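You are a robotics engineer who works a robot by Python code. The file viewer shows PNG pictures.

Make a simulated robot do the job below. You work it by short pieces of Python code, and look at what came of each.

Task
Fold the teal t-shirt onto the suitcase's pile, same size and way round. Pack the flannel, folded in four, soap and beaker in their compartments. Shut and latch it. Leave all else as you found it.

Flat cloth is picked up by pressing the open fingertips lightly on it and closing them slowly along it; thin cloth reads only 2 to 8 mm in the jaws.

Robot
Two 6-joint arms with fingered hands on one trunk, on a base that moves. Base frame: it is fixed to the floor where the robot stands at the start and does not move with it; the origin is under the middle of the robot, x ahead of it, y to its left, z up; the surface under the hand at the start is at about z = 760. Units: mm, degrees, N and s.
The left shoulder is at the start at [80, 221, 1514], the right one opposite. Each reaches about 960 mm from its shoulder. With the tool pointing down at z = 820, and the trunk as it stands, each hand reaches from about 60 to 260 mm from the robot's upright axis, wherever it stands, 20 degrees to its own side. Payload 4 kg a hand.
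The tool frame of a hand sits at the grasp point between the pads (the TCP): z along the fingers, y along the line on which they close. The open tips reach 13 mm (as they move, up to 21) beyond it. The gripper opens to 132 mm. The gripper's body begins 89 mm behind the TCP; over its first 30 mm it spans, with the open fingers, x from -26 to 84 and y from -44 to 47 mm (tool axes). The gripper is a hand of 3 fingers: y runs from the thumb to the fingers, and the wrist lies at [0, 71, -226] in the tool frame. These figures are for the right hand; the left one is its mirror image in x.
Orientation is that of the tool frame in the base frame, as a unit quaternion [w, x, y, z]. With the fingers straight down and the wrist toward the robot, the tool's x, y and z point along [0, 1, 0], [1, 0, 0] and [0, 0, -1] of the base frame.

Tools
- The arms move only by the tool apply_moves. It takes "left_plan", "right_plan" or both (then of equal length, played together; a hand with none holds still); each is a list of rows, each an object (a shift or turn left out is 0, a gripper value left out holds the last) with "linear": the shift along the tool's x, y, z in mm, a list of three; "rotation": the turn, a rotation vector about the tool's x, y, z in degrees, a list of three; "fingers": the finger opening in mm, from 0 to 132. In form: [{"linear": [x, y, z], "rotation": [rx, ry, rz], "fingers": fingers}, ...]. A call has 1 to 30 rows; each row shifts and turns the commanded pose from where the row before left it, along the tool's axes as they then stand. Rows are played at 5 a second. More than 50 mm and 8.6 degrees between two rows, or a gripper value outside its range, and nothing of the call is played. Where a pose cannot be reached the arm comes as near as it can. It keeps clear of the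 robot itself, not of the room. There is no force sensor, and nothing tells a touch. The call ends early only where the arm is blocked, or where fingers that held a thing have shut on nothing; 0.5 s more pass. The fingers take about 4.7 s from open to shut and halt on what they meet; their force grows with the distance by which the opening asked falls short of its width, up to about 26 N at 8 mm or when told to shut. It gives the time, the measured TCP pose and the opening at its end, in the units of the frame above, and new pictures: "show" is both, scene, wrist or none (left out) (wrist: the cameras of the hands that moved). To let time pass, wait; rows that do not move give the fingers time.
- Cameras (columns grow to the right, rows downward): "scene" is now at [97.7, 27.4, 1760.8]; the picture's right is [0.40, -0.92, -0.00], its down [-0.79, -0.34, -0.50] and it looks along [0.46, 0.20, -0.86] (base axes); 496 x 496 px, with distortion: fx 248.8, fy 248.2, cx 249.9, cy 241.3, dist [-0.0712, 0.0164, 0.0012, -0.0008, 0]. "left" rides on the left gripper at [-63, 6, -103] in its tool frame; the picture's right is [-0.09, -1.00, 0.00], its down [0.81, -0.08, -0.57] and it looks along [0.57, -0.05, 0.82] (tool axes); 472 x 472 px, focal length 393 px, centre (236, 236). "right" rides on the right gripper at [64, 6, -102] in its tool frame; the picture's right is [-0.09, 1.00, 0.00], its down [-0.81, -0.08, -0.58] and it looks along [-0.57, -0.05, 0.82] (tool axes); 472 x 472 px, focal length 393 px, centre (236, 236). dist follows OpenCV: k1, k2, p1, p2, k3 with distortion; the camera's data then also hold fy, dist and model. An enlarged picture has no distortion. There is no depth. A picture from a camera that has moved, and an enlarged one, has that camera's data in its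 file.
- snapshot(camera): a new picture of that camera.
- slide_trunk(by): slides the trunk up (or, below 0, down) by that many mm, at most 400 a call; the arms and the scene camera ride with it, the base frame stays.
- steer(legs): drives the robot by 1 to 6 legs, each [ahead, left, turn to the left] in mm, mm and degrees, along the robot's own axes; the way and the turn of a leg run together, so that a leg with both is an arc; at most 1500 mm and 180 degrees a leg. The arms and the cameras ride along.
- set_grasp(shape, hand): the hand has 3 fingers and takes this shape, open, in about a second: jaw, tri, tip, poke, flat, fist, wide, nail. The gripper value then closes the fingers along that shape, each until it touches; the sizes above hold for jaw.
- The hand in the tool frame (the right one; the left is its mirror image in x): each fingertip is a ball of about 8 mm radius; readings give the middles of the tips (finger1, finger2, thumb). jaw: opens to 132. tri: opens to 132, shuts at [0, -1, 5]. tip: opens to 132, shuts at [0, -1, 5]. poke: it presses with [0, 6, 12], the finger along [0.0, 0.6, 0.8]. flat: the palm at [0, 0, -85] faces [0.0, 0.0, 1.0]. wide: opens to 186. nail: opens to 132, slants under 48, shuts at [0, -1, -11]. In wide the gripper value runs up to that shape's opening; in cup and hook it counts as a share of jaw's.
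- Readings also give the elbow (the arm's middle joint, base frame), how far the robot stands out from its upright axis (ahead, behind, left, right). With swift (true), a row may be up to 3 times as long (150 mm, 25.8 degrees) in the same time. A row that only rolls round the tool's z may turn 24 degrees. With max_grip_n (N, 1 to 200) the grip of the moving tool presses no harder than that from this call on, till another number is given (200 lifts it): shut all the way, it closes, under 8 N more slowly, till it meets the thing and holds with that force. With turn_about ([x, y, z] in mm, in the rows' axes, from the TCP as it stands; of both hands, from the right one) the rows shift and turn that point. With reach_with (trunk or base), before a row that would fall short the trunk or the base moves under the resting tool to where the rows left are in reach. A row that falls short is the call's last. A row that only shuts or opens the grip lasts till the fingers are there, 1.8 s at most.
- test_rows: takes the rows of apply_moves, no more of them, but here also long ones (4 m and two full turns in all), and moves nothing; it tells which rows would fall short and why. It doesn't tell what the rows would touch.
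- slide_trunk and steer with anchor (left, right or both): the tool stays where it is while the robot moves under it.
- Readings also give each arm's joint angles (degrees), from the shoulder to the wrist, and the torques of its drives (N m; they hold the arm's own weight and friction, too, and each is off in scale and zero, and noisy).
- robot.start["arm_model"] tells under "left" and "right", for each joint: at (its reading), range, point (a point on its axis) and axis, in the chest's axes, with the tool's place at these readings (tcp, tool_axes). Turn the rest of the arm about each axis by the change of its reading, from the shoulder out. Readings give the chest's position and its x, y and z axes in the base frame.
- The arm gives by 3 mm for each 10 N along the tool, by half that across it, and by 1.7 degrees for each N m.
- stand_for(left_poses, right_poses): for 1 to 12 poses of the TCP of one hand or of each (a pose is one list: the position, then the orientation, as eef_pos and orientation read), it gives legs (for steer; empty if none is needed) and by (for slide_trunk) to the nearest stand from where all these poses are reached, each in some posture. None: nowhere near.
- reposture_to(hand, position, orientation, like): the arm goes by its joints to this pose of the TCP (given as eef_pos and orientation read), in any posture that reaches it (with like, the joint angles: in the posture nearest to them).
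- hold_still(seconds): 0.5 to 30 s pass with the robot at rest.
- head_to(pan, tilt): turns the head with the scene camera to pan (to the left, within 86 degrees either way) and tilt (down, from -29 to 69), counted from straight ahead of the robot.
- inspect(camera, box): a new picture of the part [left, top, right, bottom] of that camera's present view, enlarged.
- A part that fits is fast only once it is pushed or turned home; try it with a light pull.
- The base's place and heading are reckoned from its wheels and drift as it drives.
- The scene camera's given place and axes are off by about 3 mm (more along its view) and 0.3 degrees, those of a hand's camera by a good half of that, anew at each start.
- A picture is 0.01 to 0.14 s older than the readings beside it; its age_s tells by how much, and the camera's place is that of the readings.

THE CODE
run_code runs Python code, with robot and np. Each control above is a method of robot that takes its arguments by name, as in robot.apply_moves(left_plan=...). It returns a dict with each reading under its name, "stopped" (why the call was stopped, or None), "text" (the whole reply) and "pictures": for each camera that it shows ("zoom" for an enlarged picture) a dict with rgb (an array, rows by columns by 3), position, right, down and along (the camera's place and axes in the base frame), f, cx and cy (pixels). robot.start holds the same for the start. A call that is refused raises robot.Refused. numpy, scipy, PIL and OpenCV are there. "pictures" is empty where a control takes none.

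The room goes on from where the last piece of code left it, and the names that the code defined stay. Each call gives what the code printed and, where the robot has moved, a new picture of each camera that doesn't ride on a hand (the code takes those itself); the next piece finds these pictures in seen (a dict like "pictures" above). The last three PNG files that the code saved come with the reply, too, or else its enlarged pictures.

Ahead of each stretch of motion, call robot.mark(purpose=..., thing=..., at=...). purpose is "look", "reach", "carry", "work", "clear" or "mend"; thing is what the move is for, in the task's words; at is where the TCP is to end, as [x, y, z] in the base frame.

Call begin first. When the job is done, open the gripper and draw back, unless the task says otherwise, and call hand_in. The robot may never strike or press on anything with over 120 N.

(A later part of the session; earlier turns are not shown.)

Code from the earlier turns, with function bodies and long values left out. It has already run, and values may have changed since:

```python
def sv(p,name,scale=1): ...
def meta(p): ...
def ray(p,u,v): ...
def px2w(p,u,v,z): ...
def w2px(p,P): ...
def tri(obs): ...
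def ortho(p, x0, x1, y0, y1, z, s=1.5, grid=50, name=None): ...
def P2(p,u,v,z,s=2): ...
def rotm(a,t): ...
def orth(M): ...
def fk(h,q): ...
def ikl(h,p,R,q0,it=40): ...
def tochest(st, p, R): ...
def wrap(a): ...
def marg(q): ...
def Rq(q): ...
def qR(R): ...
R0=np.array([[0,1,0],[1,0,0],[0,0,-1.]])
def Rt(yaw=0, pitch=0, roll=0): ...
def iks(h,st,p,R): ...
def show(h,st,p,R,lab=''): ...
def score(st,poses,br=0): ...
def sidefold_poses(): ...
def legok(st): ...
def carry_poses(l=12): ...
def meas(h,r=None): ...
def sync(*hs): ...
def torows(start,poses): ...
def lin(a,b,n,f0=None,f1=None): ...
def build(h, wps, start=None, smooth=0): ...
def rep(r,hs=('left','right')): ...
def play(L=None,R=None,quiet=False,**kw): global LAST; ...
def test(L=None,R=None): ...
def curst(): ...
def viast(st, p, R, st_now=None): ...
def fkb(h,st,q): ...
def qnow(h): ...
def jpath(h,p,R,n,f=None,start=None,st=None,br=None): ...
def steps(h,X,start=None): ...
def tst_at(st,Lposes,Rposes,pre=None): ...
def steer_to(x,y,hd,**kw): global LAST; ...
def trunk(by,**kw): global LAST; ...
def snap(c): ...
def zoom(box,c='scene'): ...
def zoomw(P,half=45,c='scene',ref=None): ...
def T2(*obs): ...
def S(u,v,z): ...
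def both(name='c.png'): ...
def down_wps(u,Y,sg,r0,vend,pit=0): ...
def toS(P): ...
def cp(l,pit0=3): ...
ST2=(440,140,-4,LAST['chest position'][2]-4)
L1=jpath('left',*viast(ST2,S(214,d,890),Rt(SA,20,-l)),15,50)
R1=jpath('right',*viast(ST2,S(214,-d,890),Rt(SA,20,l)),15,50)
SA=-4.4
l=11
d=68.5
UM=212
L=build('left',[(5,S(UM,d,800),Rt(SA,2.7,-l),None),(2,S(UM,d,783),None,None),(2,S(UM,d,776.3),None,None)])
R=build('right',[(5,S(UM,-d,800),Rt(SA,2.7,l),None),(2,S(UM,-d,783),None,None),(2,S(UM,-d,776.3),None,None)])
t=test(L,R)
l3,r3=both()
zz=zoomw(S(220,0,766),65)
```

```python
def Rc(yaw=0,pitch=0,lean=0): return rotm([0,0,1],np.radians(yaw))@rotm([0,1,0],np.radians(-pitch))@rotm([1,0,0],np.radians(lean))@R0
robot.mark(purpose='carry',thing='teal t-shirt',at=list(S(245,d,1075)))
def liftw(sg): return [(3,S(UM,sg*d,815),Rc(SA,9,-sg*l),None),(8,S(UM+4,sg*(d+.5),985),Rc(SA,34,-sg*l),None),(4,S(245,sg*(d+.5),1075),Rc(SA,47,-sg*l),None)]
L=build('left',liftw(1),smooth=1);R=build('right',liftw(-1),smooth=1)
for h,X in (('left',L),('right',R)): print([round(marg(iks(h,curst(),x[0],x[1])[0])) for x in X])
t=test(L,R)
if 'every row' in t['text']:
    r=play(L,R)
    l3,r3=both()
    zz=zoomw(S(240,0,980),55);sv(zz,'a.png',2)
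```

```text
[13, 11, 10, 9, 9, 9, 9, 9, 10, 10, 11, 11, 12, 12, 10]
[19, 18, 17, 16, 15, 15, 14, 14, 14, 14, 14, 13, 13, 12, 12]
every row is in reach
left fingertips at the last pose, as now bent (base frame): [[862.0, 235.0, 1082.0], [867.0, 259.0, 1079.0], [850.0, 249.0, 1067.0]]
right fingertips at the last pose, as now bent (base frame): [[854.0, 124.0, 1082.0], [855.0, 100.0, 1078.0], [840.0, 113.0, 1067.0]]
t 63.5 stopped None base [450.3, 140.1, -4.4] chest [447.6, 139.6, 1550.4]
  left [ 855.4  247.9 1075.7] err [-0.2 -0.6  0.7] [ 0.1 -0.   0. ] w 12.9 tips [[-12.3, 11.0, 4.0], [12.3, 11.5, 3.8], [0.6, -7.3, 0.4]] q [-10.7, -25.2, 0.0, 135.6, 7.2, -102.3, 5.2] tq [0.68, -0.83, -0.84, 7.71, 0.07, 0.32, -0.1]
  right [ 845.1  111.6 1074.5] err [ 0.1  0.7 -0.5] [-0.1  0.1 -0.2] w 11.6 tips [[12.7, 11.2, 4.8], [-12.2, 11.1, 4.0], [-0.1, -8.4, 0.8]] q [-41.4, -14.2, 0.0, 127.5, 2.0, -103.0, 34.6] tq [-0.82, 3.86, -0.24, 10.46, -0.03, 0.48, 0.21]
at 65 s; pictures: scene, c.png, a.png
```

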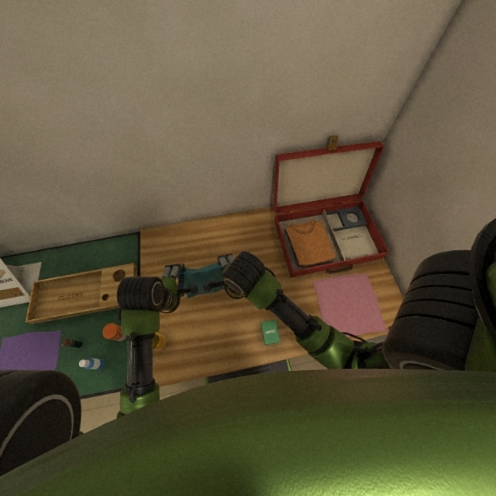

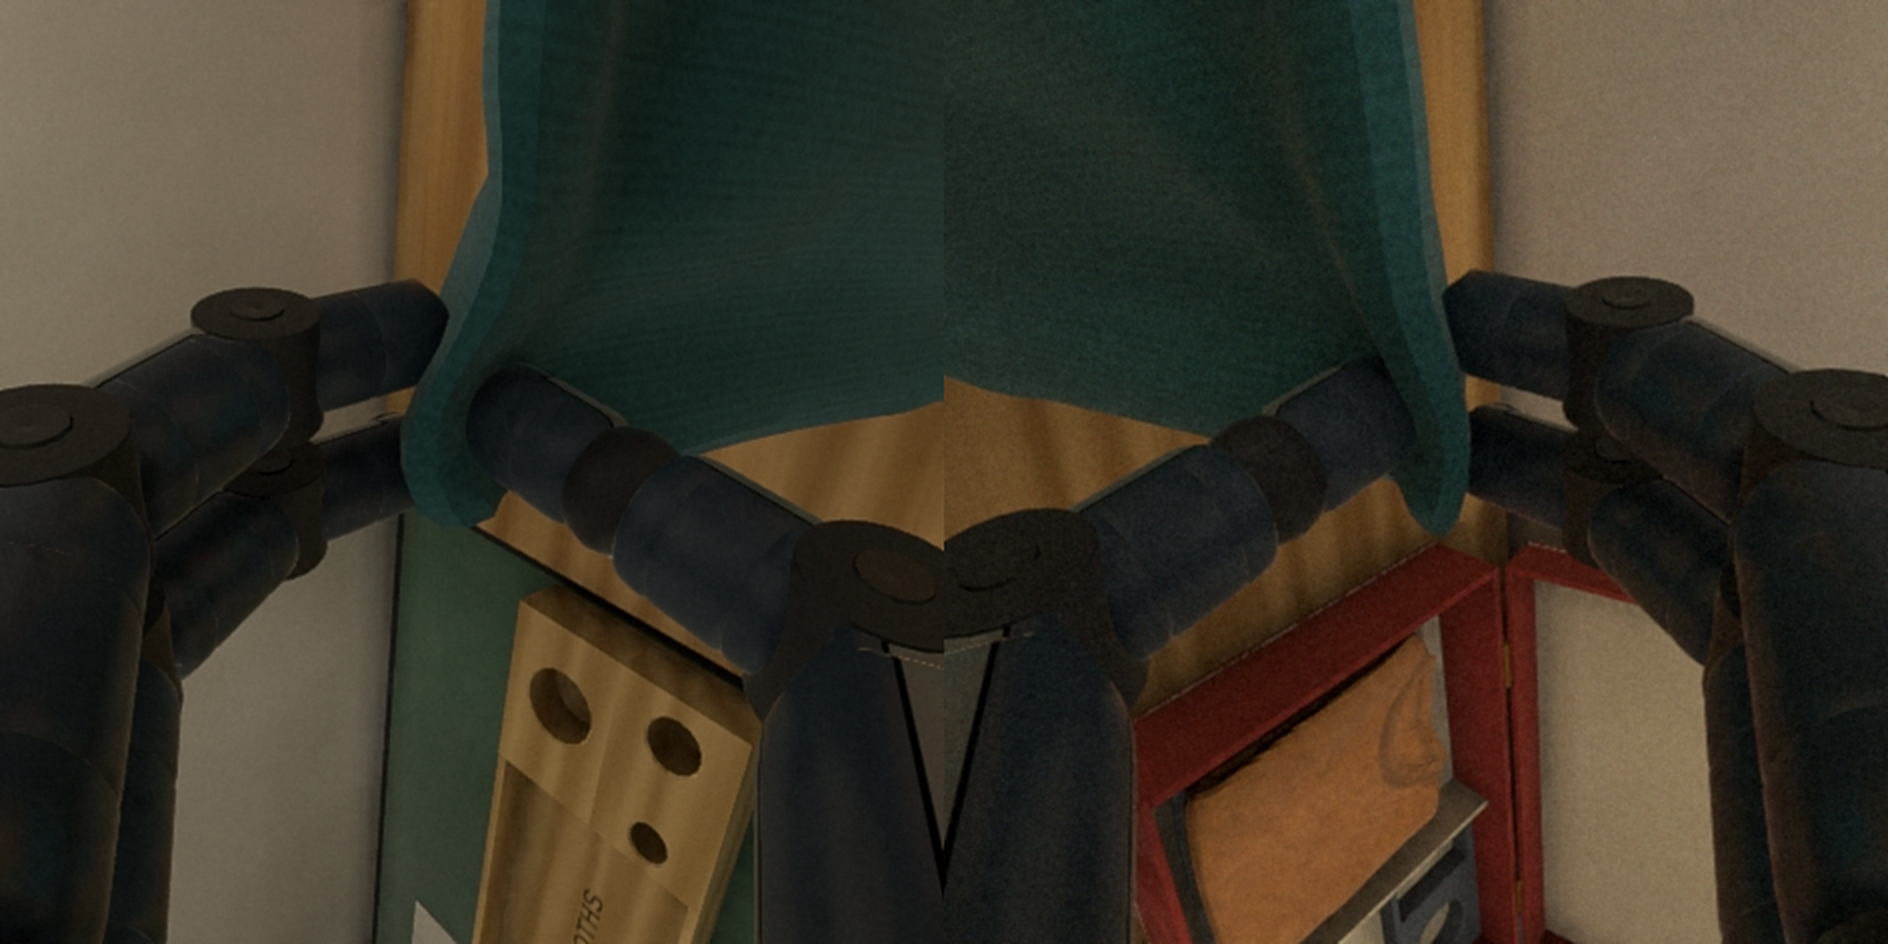

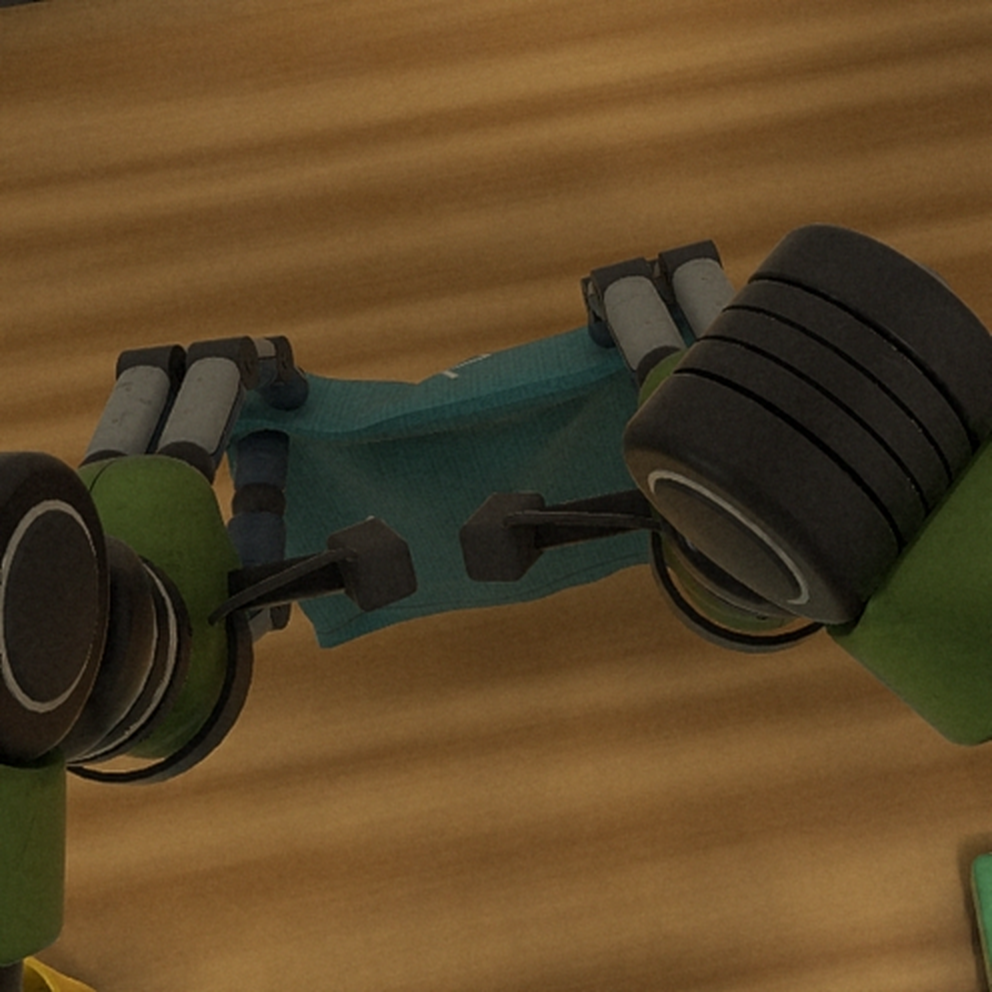

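```python
zP2=zoom([272,200,346,274]);rP2=zoom([80,260,300,472],'right')
sv(zP2,'a.png',2);sv(rP2,'b.png',2)
robot.mark(purpose='carry',thing='teal t-shirt',at=[835,-100,1075])
r=steer_to(425,-200,-4.3)
zP3=zoomw([960,-330,820],75);sv(zP3,'c.png',2)
```

```text
t 68.3 stopped None base [423.4, -213.5, -4.1] chest [421.7, -213.5, 1550.4]
  left [ 829.4 -104.2 1075.7] err [0. 0. 0.] [0. 0. 0.] w 12.9 tips [[-12.3, 11.0, 4.0], [12.3, 11.5, 3.8], [0.6, -7.3, 0.4]] q [-10.7, -25.2, 0.0, 135.6, 7.2, -102.3, 5.2] tq [0.93, -0.13, -0.77, 7.8, 0.02, 0.21, -0.09]
  right [ 819.7 -240.5 1074.7] err [0. 0. 0.] [0. 0. 0.] w 11.6 tips [[12.7, 11.2, 4.8], [-12.2, 11.1, 4.0], [-0.1, -8.4, 0.8]] q [-41.4, -14.2, 0.0, 127.5, 2.0, -103.0, 34.6] tq [-0.42, 3.86, -0.09, 10.75, 0.06, 0.43, 0.1]
at 69 s; pictures: scene, a.png, b.png, c.png
```

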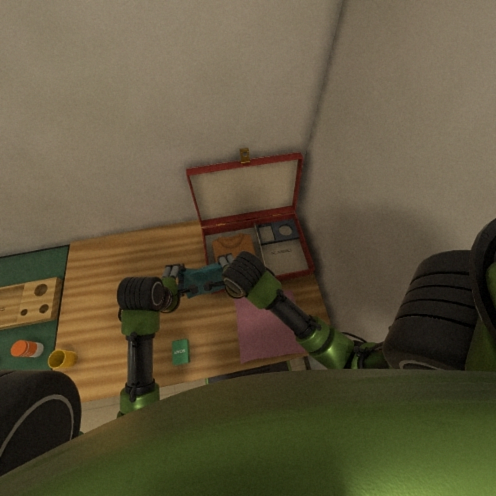

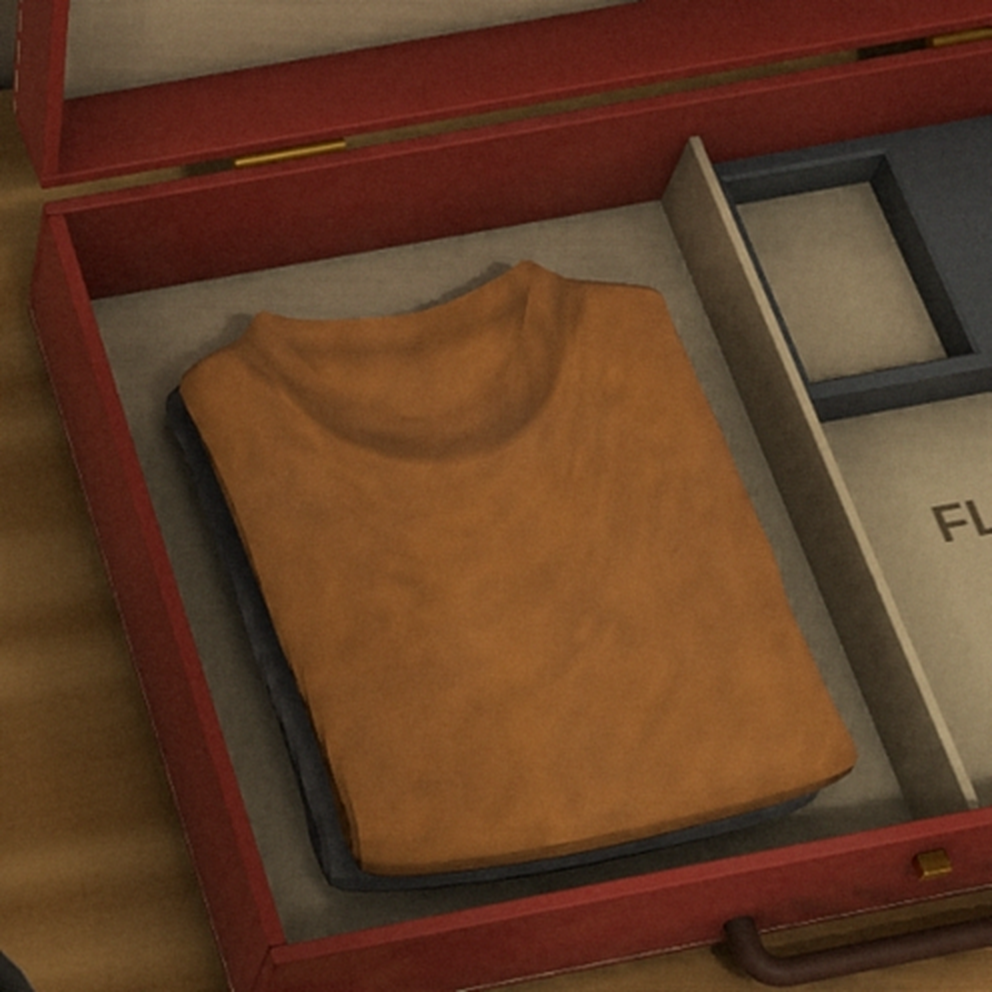

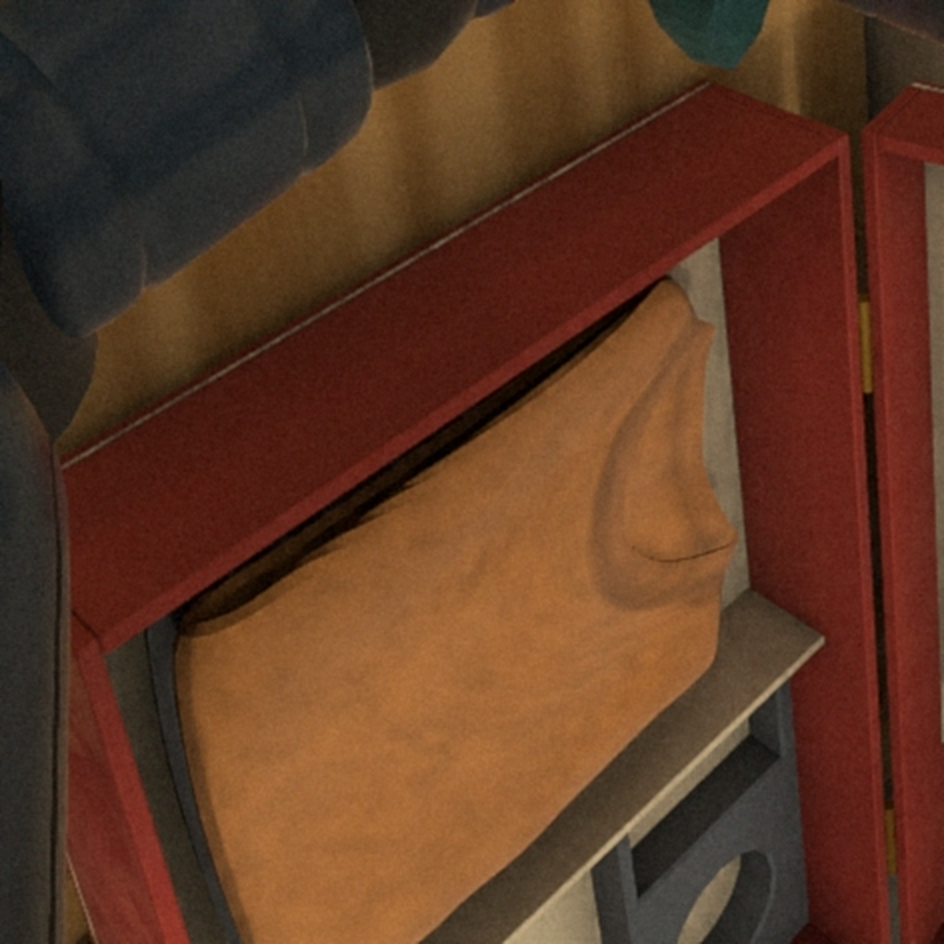

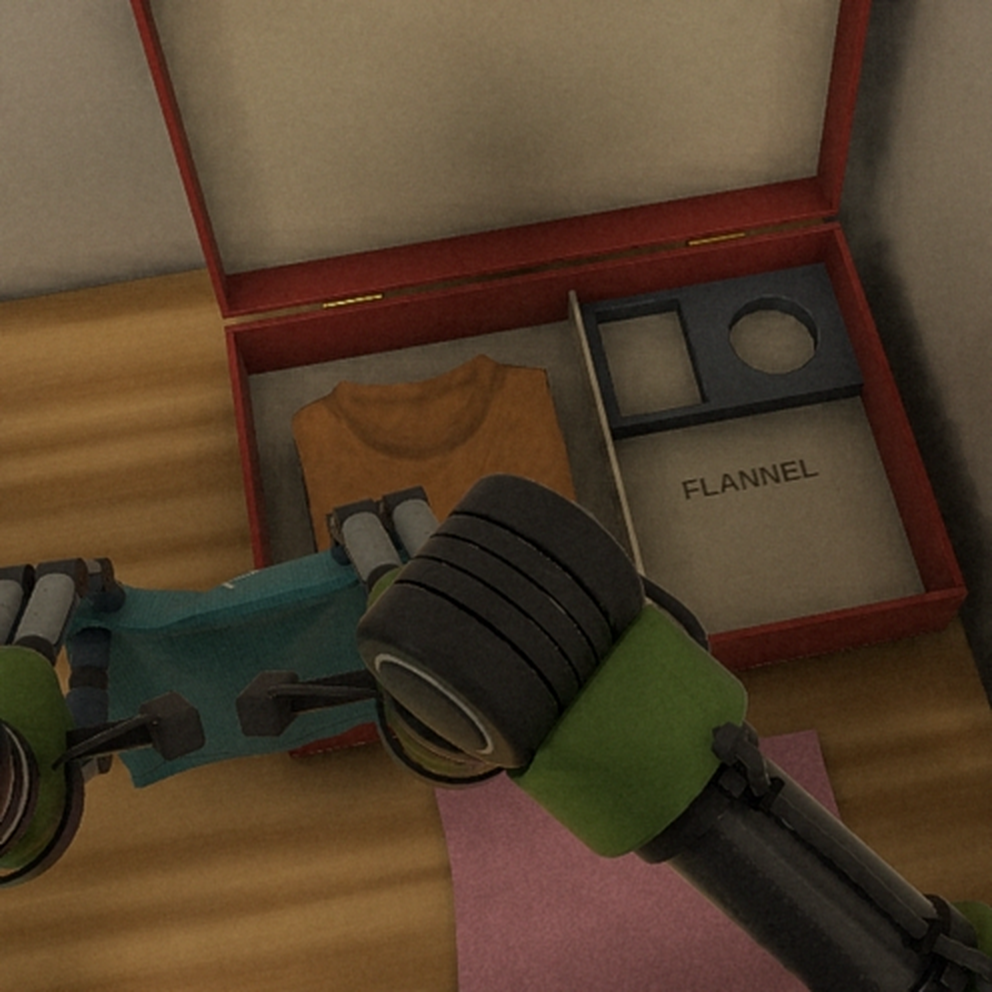

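```python
for lab,A,B in [('neckL',(262,312),(712,322)),('neckR',(527,261),(736,538)),('FR',(662,291),(713,664)),('NL',(362,866),(186,636)),('FL',(182,380),(668,278)),('rimBL',(47,204),(848,136)),('rimFL',(270,962),(98,648)),('div',(695,138),(824,641)),('div floor',(663,200),(750,590)),('hinge',(236,163),(865,298))]:
    print(lab,T2((zP2,*A),(rP2,*B)))
print('now')
for lab,u,v,z in [('neckL',340,381,800),('neckR',482,354,800),('FR',546,368,800),('FL',295,413,800),('rimBL',226,327,831),('rimBR',838,224,831),('rimFR',965,595,831),('bottom FL',293,757,760),('div',572,292,815)]:
    print(lab,P2(zP3,u,v,z))
for lab,u,v in [('neckL',262,312),('neckR',527,261),('FR',662,291),('FL',182,380),('NL',362,866),('NR',857,762),('Nmid',610,848)]: print(lab,P2(zP2,u,v,800))
print('hem corner', [(z,P2(zP3,137,787,z)) for z in (860,880,900)])
```

```text
neckL (array([1089. , -249.6,  790.5]), np.float64(0.7))
neckR (array([1079.3, -348. ,  795. ]), np.float64(0.1))
FR (array([1050.6, -386.2,  801.9]), np.float64(0.4))
NL (array([ 875.1, -202.3,  797.6]), np.float64(0.5))
FL (array([1066.1, -209.5,  798.2]), np.float64(0.6))
rimBL (array([1131.8, -178.5,  828.6]), np.float64(0.8))
rimFL (array([ 843.7, -152.4,  831.2]), np.float64(4.8))
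div (array([1104.8, -421.7,  808.3]), np.float64(0.4))
div floor (array([1105.6, -420.9,  767.1]), np.float64(0.3))
hinge (array([1129. , -248.3,  829.9]), np.float64(1.1))
now
neckL [1082.1 -250.4  800. ]
neckR [1075.4 -351.9  800. ]
FR [1051.8 -392.2  800. ]
FL [1066.  -214.7  800. ]
rimBL [1128.2 -183.6  831. ]
rimBR [1090.3 -621.7  831. ]
rimFR [ 801.7 -596.4  831. ]
bottom FL [ 840.9 -159.4  760. ]
div [1098.1 -425.1  815. ]
neckL [1083.2 -246.2  800. ]
neckR [1076.7 -345.7  800. ]
FR [1051.3 -387.2  800. ]
FL [1064.6 -209.   800. ]
NL [ 874.  -201.5  800. ]
NR [ 862.5 -373.3  800. ]
Nmid [ 857.1 -282.   800. ]
hem corner [(860, array([817.3, -75.5, 860. ])), (880, array([810.8, -78.8, 880. ])), (900, array([804.3, -82.2, 900. ]))]
at 69 s; pictures: none, as the robot has not moved
```

```python
PO=np.array([857.,-291.5]);PA=-3.7
def PP(u,v,z):
    a=np.radians(PA);return np.array([PO[0]+u*np.cos(a)-v*np.sin(a),PO[1]+u*np.sin(a)+v*np.cos(a),z])
d=68.5
robot.mark(purpose='carry',thing='teal t-shirt',at=list(PP(13,d,842)))
def w1(sg): return [(7,PP(130,sg*d,1062),Rc(PA,47,-sg*l),None),(4,PP(222,sg*d,1030),Rc(PA,45,-sg*l),None),(2,PP(236,sg*d,1020),None,None)]
def w2(sg): return [(2,PP(226,sg*d,1006),Rc(PA,44,-sg*l),None),(2,PP(196,sg*d,984),Rc(PA,42,-sg*l),None),(7,PP(66,sg*d,872),Rc(PA,26,-sg*l),None),(4,PP(13,sg*d,841),Rc(PA,16,-sg*l),None)]
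L=build('left',w1(1),smooth=1);R=build('right',w1(-1),smooth=1)
L2=build('left',w2(1),start=L[-1][:2],smooth=1);R2=build('right',w2(-1),start=R[-1][:2],smooth=1)
for h,X in (('left',L+L2),('right',R+R2)): print([round(marg(iks(h,curst(),x[0],x[1])[0])) for x in X])
t=test(L+L2,R+R2)
if 'every row' in t['text']:
    r=play(L,R)
    l3,r3=both()
    zz=zoomw([1060,-300,900],50);sv(zz,'a.png',2)
```

```text
[11, 11, 11, 11, 11, 12, 13, 15, 16, 18, 20, 21, 23, 23, 23, 23, 23, 22, 22, 22, 21, 21, 21, 21, 20, 19, 18, 17]
[11, 11, 11, 11, 11, 11, 11, 12, 14, 15, 17, 18, 20, 20, 20, 20, 20, 19, 19, 18, 18, 18, 18, 17, 16, 15, 14, 13]
every row is in reach
left fingertips at the last pose, as now bent (base frame): [[885.0, -236.0, 842.0], [888.0, -213.0, 838.0], [867.0, -222.0, 838.0]]
right fingertips at the last pose, as now bent (base frame): [[877.0, -348.0, 843.0], [877.0, -371.0, 838.0], [858.0, -359.0, 838.0]]
t 72.4 stopped None base [423.4, -213.4, -4.1] chest [425.1, -212.7, 1550.4]
  left [1097.6 -236.7 1020.1] err [0.7 1.7 0.1] [0.1 0.1 0.1] w 12.9 tips [[-12.3, 11.0, 4.0], [12.3, 11.5, 3.8], [0.6, -7.3, 0.4]] q [-17.4, 20.4, 0.0, 78.7, 6.5, -92.1, 11.3] tq [1.17, 13.52, -0.76, 7.97, 0.05, 0.14, -0.08]
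  right [1088.2 -374.5 1019.5] err [ 0.1  0.6 -0.5] [ 0.1 -0.   0. ] w 11.6 tips [[12.7, 11.2, 4.8], [-12.2, 11.1, 4.0], [-0.1, -8.4, 0.8]] q [-7.6, 17.5, 0.0, 82.7, 7.9, -94.5, 0.4] tq [-1.14, 16.14, -0.11, 11.25, 0.29, 0.3, 0.18]
at 73 s; pictures: scene, c.png, a.png
```

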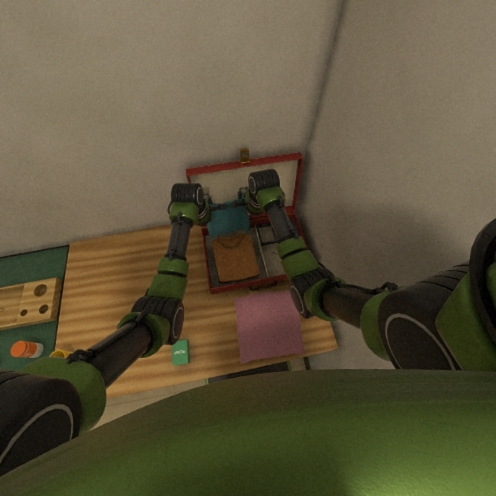

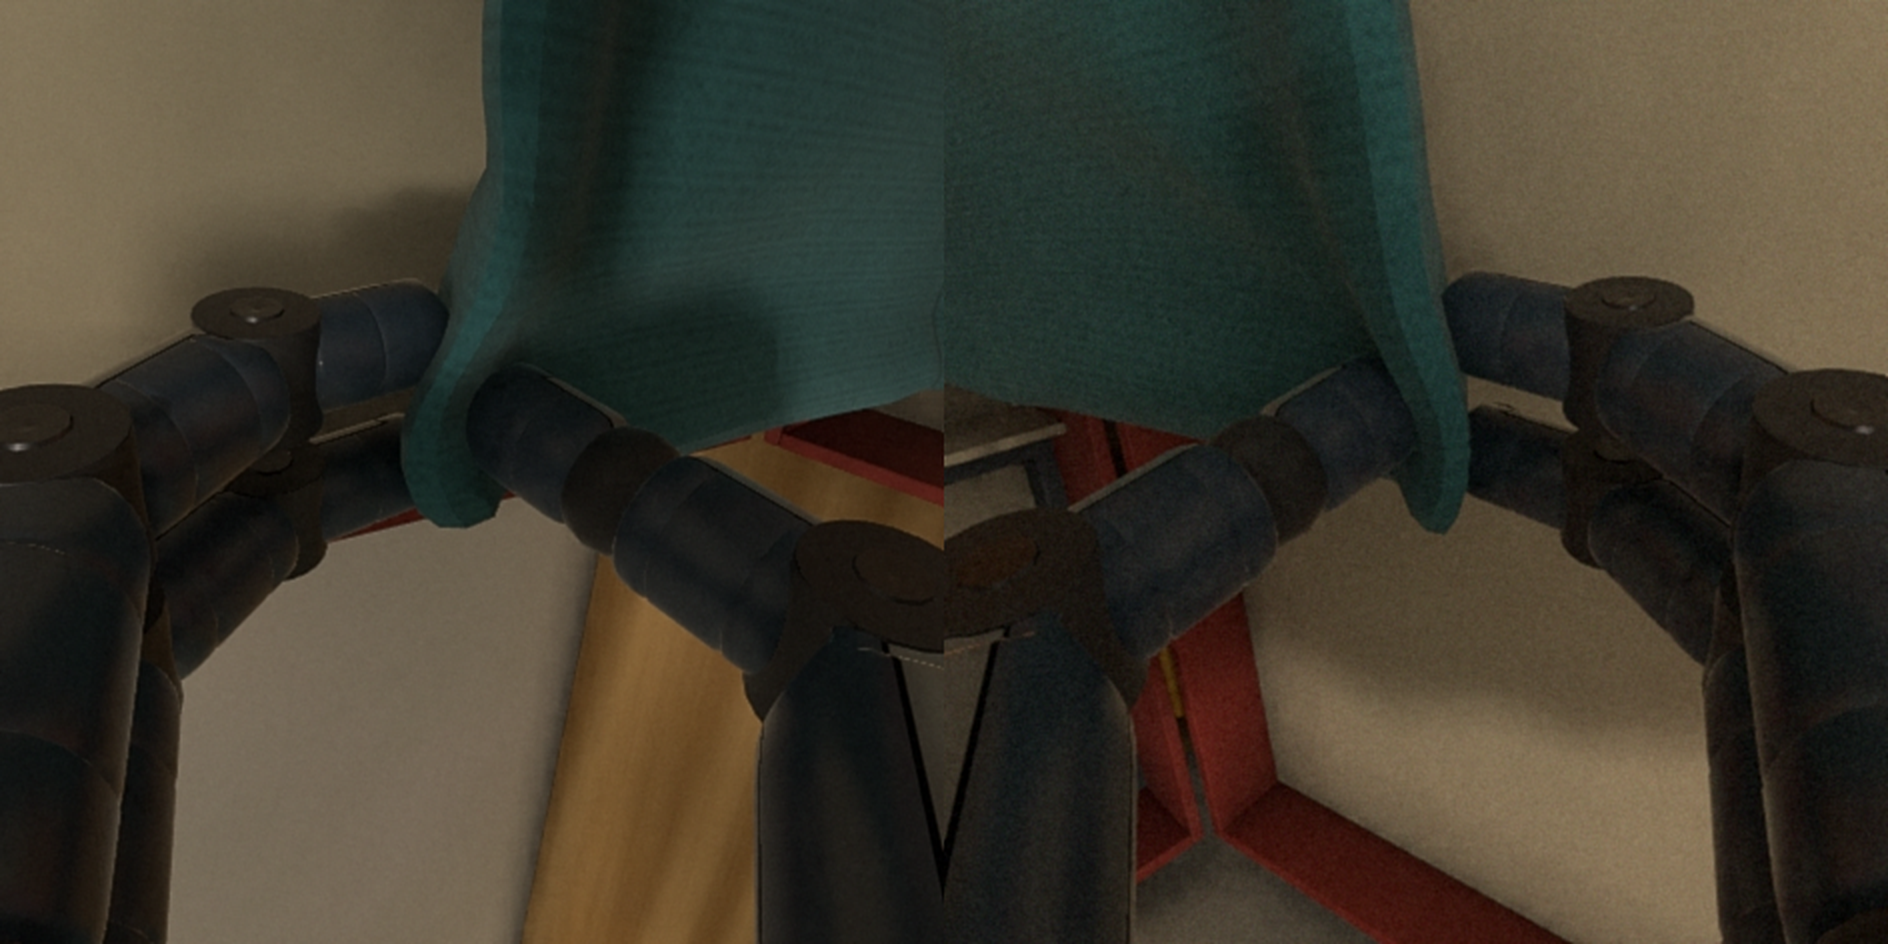

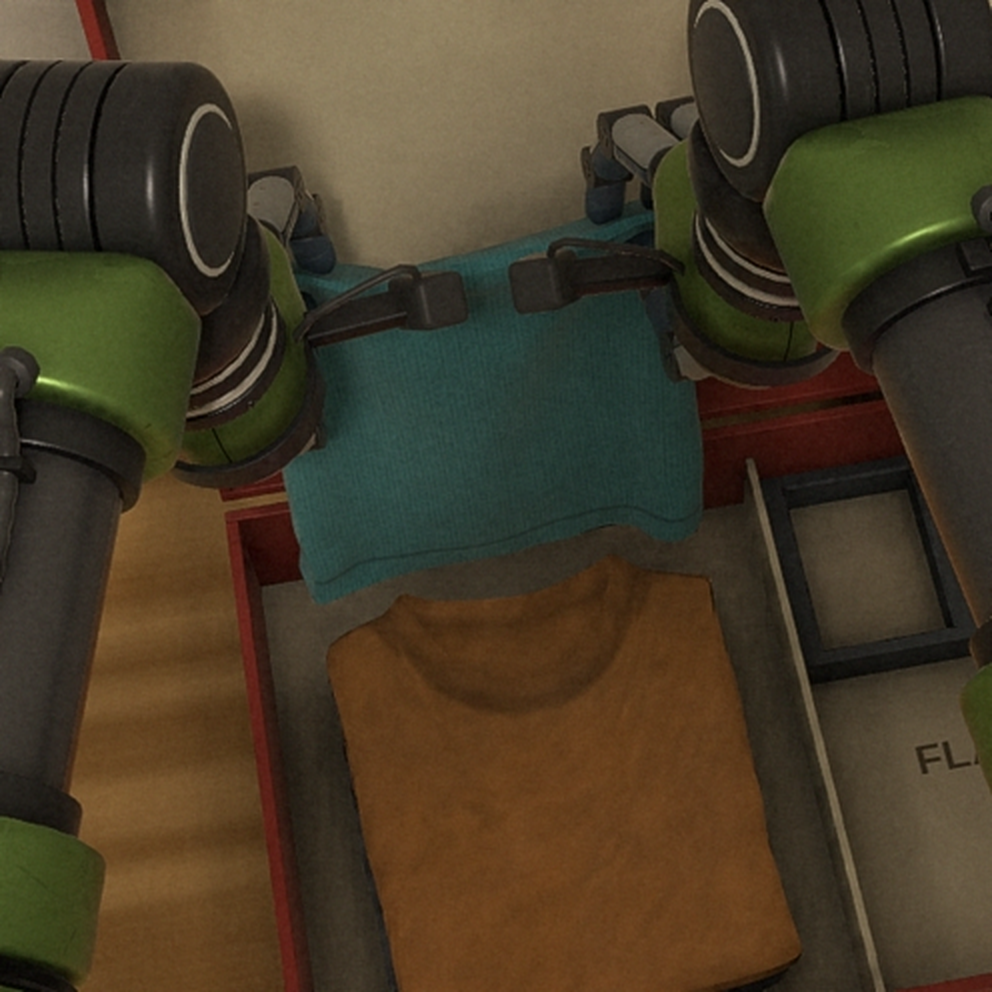

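```python
mid0=(np.array([829.4,-104.2,1075.7])+np.array([819.7,-240.5,1074.7]))/2;mid1=(meas('left')[0]+meas('right')[0])/2
zs=dict(zP3);zs['position']=zP3['position']+(mid1-mid0)
X,e=T2((zs,137,787),(zz,320,603));print(X,e)
def toP(P):
    a=np.radians(PA);d_=np.array(P[:2])-PO;return np.round([d_[0]*np.cos(a)+d_[1]*np.sin(a),-d_[0]*np.sin(a)+d_[1]*np.cos(a)],1)
print(toP(X),[ (toP(P2(zz,u,v,X[2]))) for u,v in [(320,603),(450,562),(620,525),(690,538),(702,500)]])
```

```text
[1080.7 -212.6  815.5] 2.4
[218.1  93.2] [array([216.8,  91.2]), array([225.1,  29.6]), array([227.5, -51. ]), array([213.6, -81.3]), array([232.4, -91.1])]
at 73 s; pictures: none, as the robot has not moved
```

```python
def w2(sg): return [(2,PP(232,sg*d-1,1004),Rc(PA,44,-sg*l),None),(2,PP(203,sg*d-1,984),Rc(PA,42,-sg*l),None),(7,PP(68,sg*d-1,873),Rc(PA,26,-sg*l),None),(4,PP(13,sg*d-1,841),Rc(PA,16,-sg*l),None)]
L2=build('left',w2(1),smooth=1);R2=build('right',w2(-1),smooth=1)
r=play(L2,R2)
l3,r3=both()
zz=zoomw([970,-300,810],55);sv(zz,'a.png',2)
```

```text
t 77.6 stopped None base [423.4, -213.4, -4.1] chest [423.6, -212.6, 1550.4]
  left [ 874.9 -224.4  840.3] err [ 0.6  0.6 -0.7] [-0.1 -0.1  0.1] w 12.7 tips [[-11.9, 10.6, 2.8], [11.3, 9.7, 3.1], [0.6, -7.3, 0.4]] q [-22.3, 6.8, 0.0, 71.0, 17.3, -96.9, 16.9] tq [0.9, 9.08, -0.75, 6.14, 0.29, -0.29, -0.18]
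  right [ 865.3 -359.7  841. ] err [-0.2  2.   0. ] [ 0.1 -0.2 -0.2] w 11.2 tips [[12.2, 10.1, 4.0], [-12.2, 10.4, 4.3], [0.2, -9.0, 1.1]] q [-9.6, 2.8, 0.0, 76.0, 12.4, -101.3, 3.8] tq [-0.37, 9.39, -0.1, 9.42, 0.5, -0.21, 0.14]
at 78 s; pictures: scene, c.png, a.png
```

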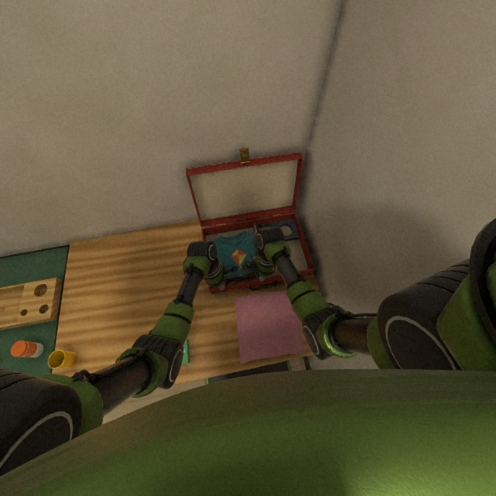

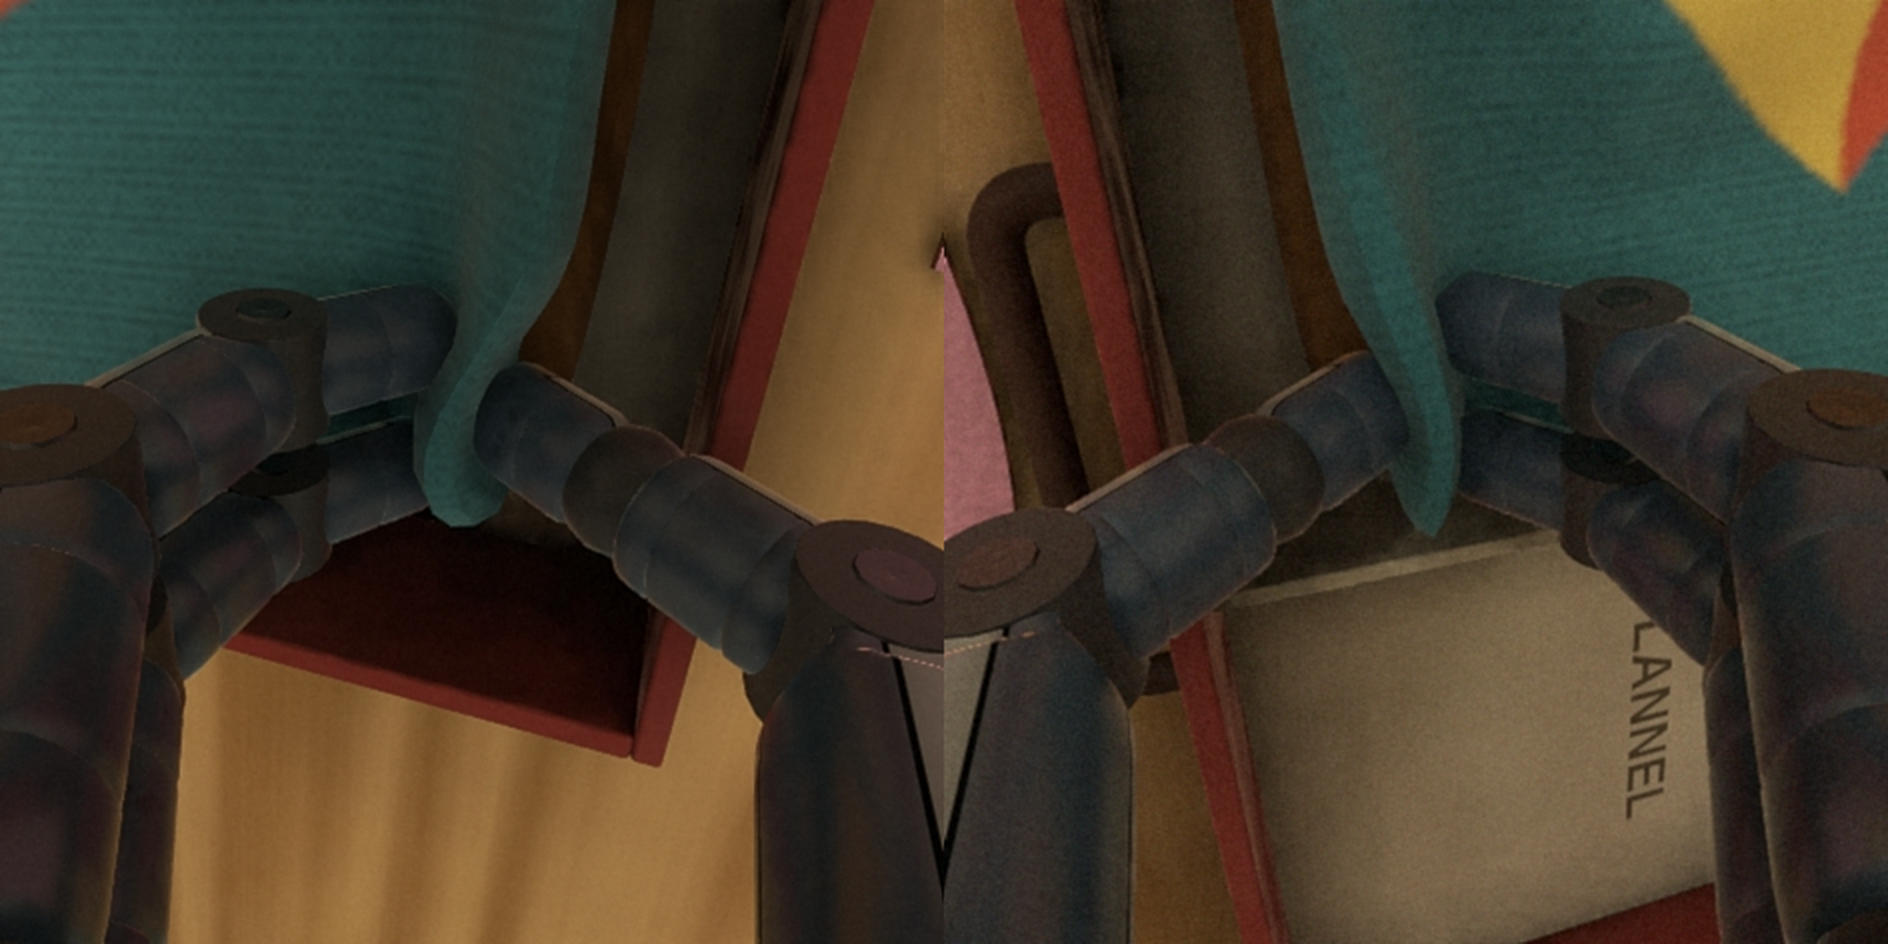

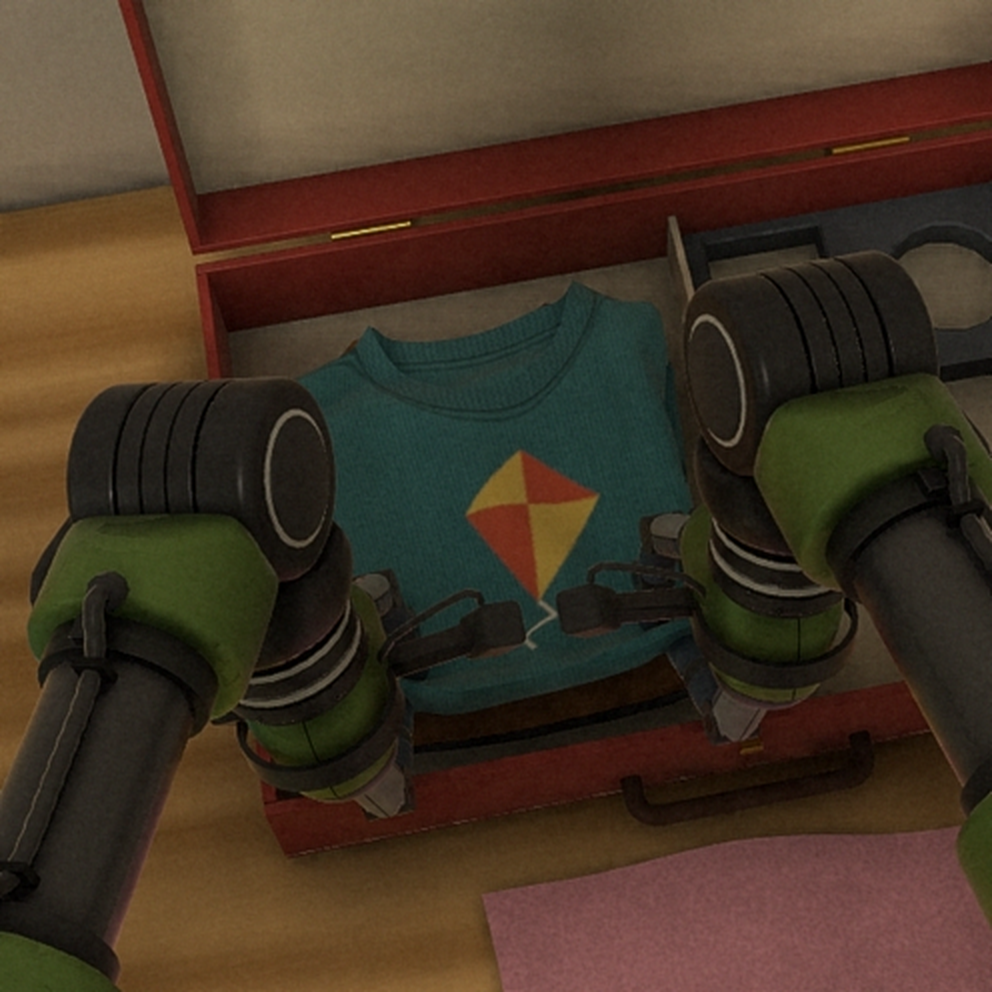

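```python
print('collar',toP(P2(zz,372,327,810)),toP(P2(zz,577,282,810)),'sh',toP(P2(zz,658,305,810)))
sc=snap('scene')
print([P2(sc,u,v,762,1) for u,v in [(236,298),(301,288),(304,352),(240,361)]])
zFl=zoom([228,280,318,370]);ortho(zFl,480,850,-560,-150,762,s=2.2,name='b.png')
robot.mark(purpose='clear',thing='teal t-shirt',at=list(PP(-15,d,890)))
def w3(sg): return [(4,PP(12,sg*d-1,847),None,30),(2,PP(4,sg*d-1,862),None,38),(2,PP(-25,sg*(d+4)-1,888),Rc(PA,20,-sg*l),40)]
L=build('left',w3(1));R=build('right',w3(-1))
FC=np.array([657.,-352.]);FA=-7.5
def FF(u,v,z):
    a=np.radians(FA);return np.array([FC[0]+u*np.cos(a)-v*np.sin(a),FC[1]+u*np.sin(a)+v*np.cos(a),z])
def w4(sg): return [(3,PP(-90,sg*(d+18)-20,895),Rc(PA,20,-sg*8),None),(4,FF(10,sg*104,850),Rc(FA,12,0),None)]
L2=build('left',w4(1),start=L[-1][:2],smooth=1);R2=build('right',w4(-1),start=R[-1][:2],smooth=1)
def w5(sg): return [(2,FF(0,sg*104,775),Rc(FA,0,0),None),(3,FF(90,sg*104,905),Rc(FA,30,0),None),(3,FF(-20,sg*104,785),Rc(FA,28,0),None)]
L3=build('left',w5(1),start=L2[-1][:2]);R3=build('right',w5(-1),start=R2[-1][:2])
for h,X in (('left',L+L2+L3),('right',R+R2+R3)): print([round(marg(iks(h,curst(),x[0],x[1])[0])) for x in X])
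t=test(L+L2+L3,R+R2+R3)
show('right',curst(),*R3[1][:2]);show('left',curst(),*L3[1][:2]);show('right',curst(),*R3[-1][:2])
```

```text
collar [221.6  45. ] [224.9 -62.2] sh [202.6 -99.8]
[array([ 795.9, -254. ,  762. ]), array([ 759.5, -532.6,  762. ]), array([ 516.9, -450.6,  762. ]), array([ 556.2, -206.1,  762. ])]
[17, 17, 17, 16, 15, 14, 13, 13, 13, 13, 13, 13, 13, 14, 14, 15, 18, 17, 17, 18, 25, 32, 40]
[12, 12, 12, 12, 10, 9, 8, 8, 8, 8, 8, 8, 8, 9, 10, 9, 9, 11, 15, 19, 27, 31, 30]
every row is in reach
left fingertips at the last pose, as now bent (base frame): [[660.0, -259.0, 786.0], [663.0, -235.0, 786.0], [644.0, -245.0, 781.0]]
right fingertips at the last pose, as now bent (base frame): [[635.0, -440.0, 786.0], [632.0, -464.0, 786.0], [616.0, -450.0, 780.0]]
 right [   3.  -17.   82.    0. -106.    1.] m 9 alt m -16 elbow [ 420. -428. 1177.] wrist [ 714. -464. 1001.]
 left [-46.   1.  66.  26. -97.  39.] m 18 alt m 10 elbow [ 550.  -28. 1172.] wrist [ 741. -256. 1000.]
 right [  2. -36.  96.   0. -72.   1.] m 30 alt m -16 elbow [ 304. -417. 1220.] wrist [ 580. -447. 1017.]
at 78 s; pictures: scene, b.png
```

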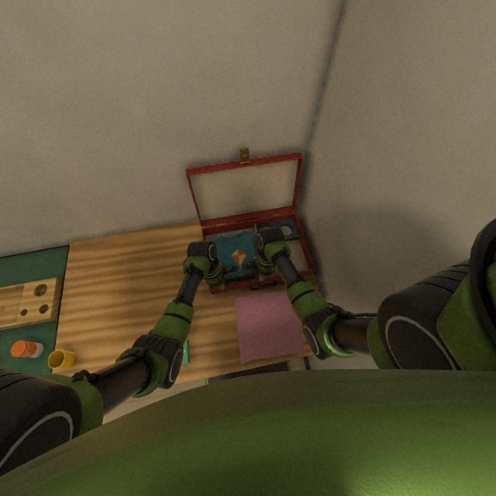

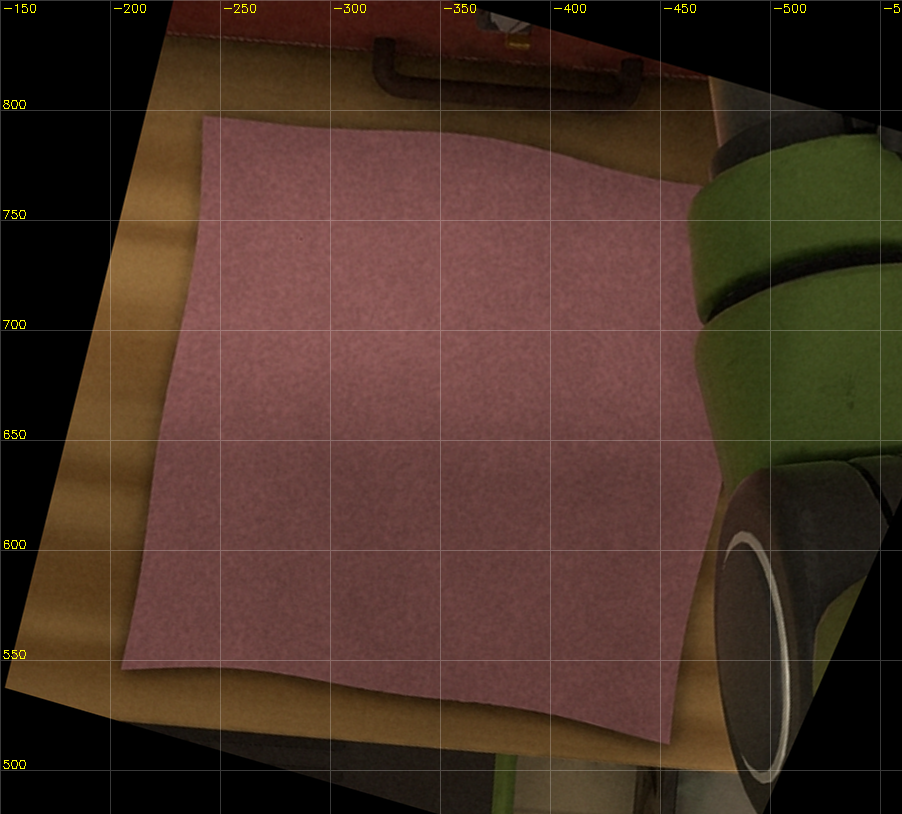

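```python
FC=np.array([657.5,-350.]);FA=-7.7
r=play(L,R)
robot.mark(purpose='reach',thing='flannel',at=list(FF(0,-105,850)))
def w4(sg): return [(3,PP(-90,sg*(d+18)-20,895),Rc(PA,20,-sg*8),None),(4,FF(8,sg*105,850),Rc(FA,12,0),42)]
r=play(build('left',w4(1),smooth=1),build('right',w4(-1),smooth=1))
l3,r3=both()
zz=zoomw([970,-300,810],48);sv(zz,'a.png',2);ortho(zz,820,1140,-460,-140,812,s=2.8,name='b.png');
```

```text
t 79.7 stopped None base [423.4, -213.4, -4.1] chest [422.5, -212.4, 1550.4]
  left [ 837.  -217.   887.8] err [ 0.3  1.5 -0.2] [-0.2  0.   0.1] w 39.5 tips [[-11.8, 28.0, 4.9], [12.5, 27.9, 5.7], [0.1, -29.0, 3.6]] q [-24.8, -3.1, 0.0, 90.4, 17.0, -101.8, 21.2] tq [1.27, 6.5, -0.77, 6.88, 0.38, -0.27, -0.17]
  right [ 827.1 -361.2  888.4] err [-0.2  2.   0.4] [ 0.2 -0.  -0.2] w 38.8 tips [[11.8, 28.8, 5.0], [-12.6, 28.3, 5.2], [0.1, -29.4, 4.0]] q [-10.3, -7.1, 0.0, 94.6, 12.3, -105.9, 5.7] tq [0.01, 5.89, -0.18, 10.27, 0.51, -0.08, 0.05]
t 82.2 stopped None base [423.4, -213.4, -4.1] chest [421.4, -212.7, 1550.5]
  left [ 679.6 -246.6  850.1] err [0.1 0.4 0.1] [-0.  -0.4  0.1] w 41.2 tips [[-12.4, 29.0, 4.5], [11.8, 28.5, 5.5], [-0.5, -29.6, 3.9]] q [-49.6, -9.2, 0.0, 90.6, 20.0, -100.6, 46.7] tq [0.8, 3.82, -0.64, 6.95, 0.3, -0.3, -0.15]
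  right [ 650.4 -453.   850.1] err [-1.   2.1  0.1] [ 0.1 -0.1  0.1] w 40.5 tips [[12.5, 28.7, 4.7], [-11.6, 29.5, 5.8], [0.4, -30.0, 4.7]] q [1.1, -27.0, 0.0, 104.1, 1.1, -105.0, 2.1] tq [0.3, -0.63, -0.21, 8.73, 0.13, -0.16, 0.1]
at 82 s; pictures: scene, c.png, a.png, b.png
```

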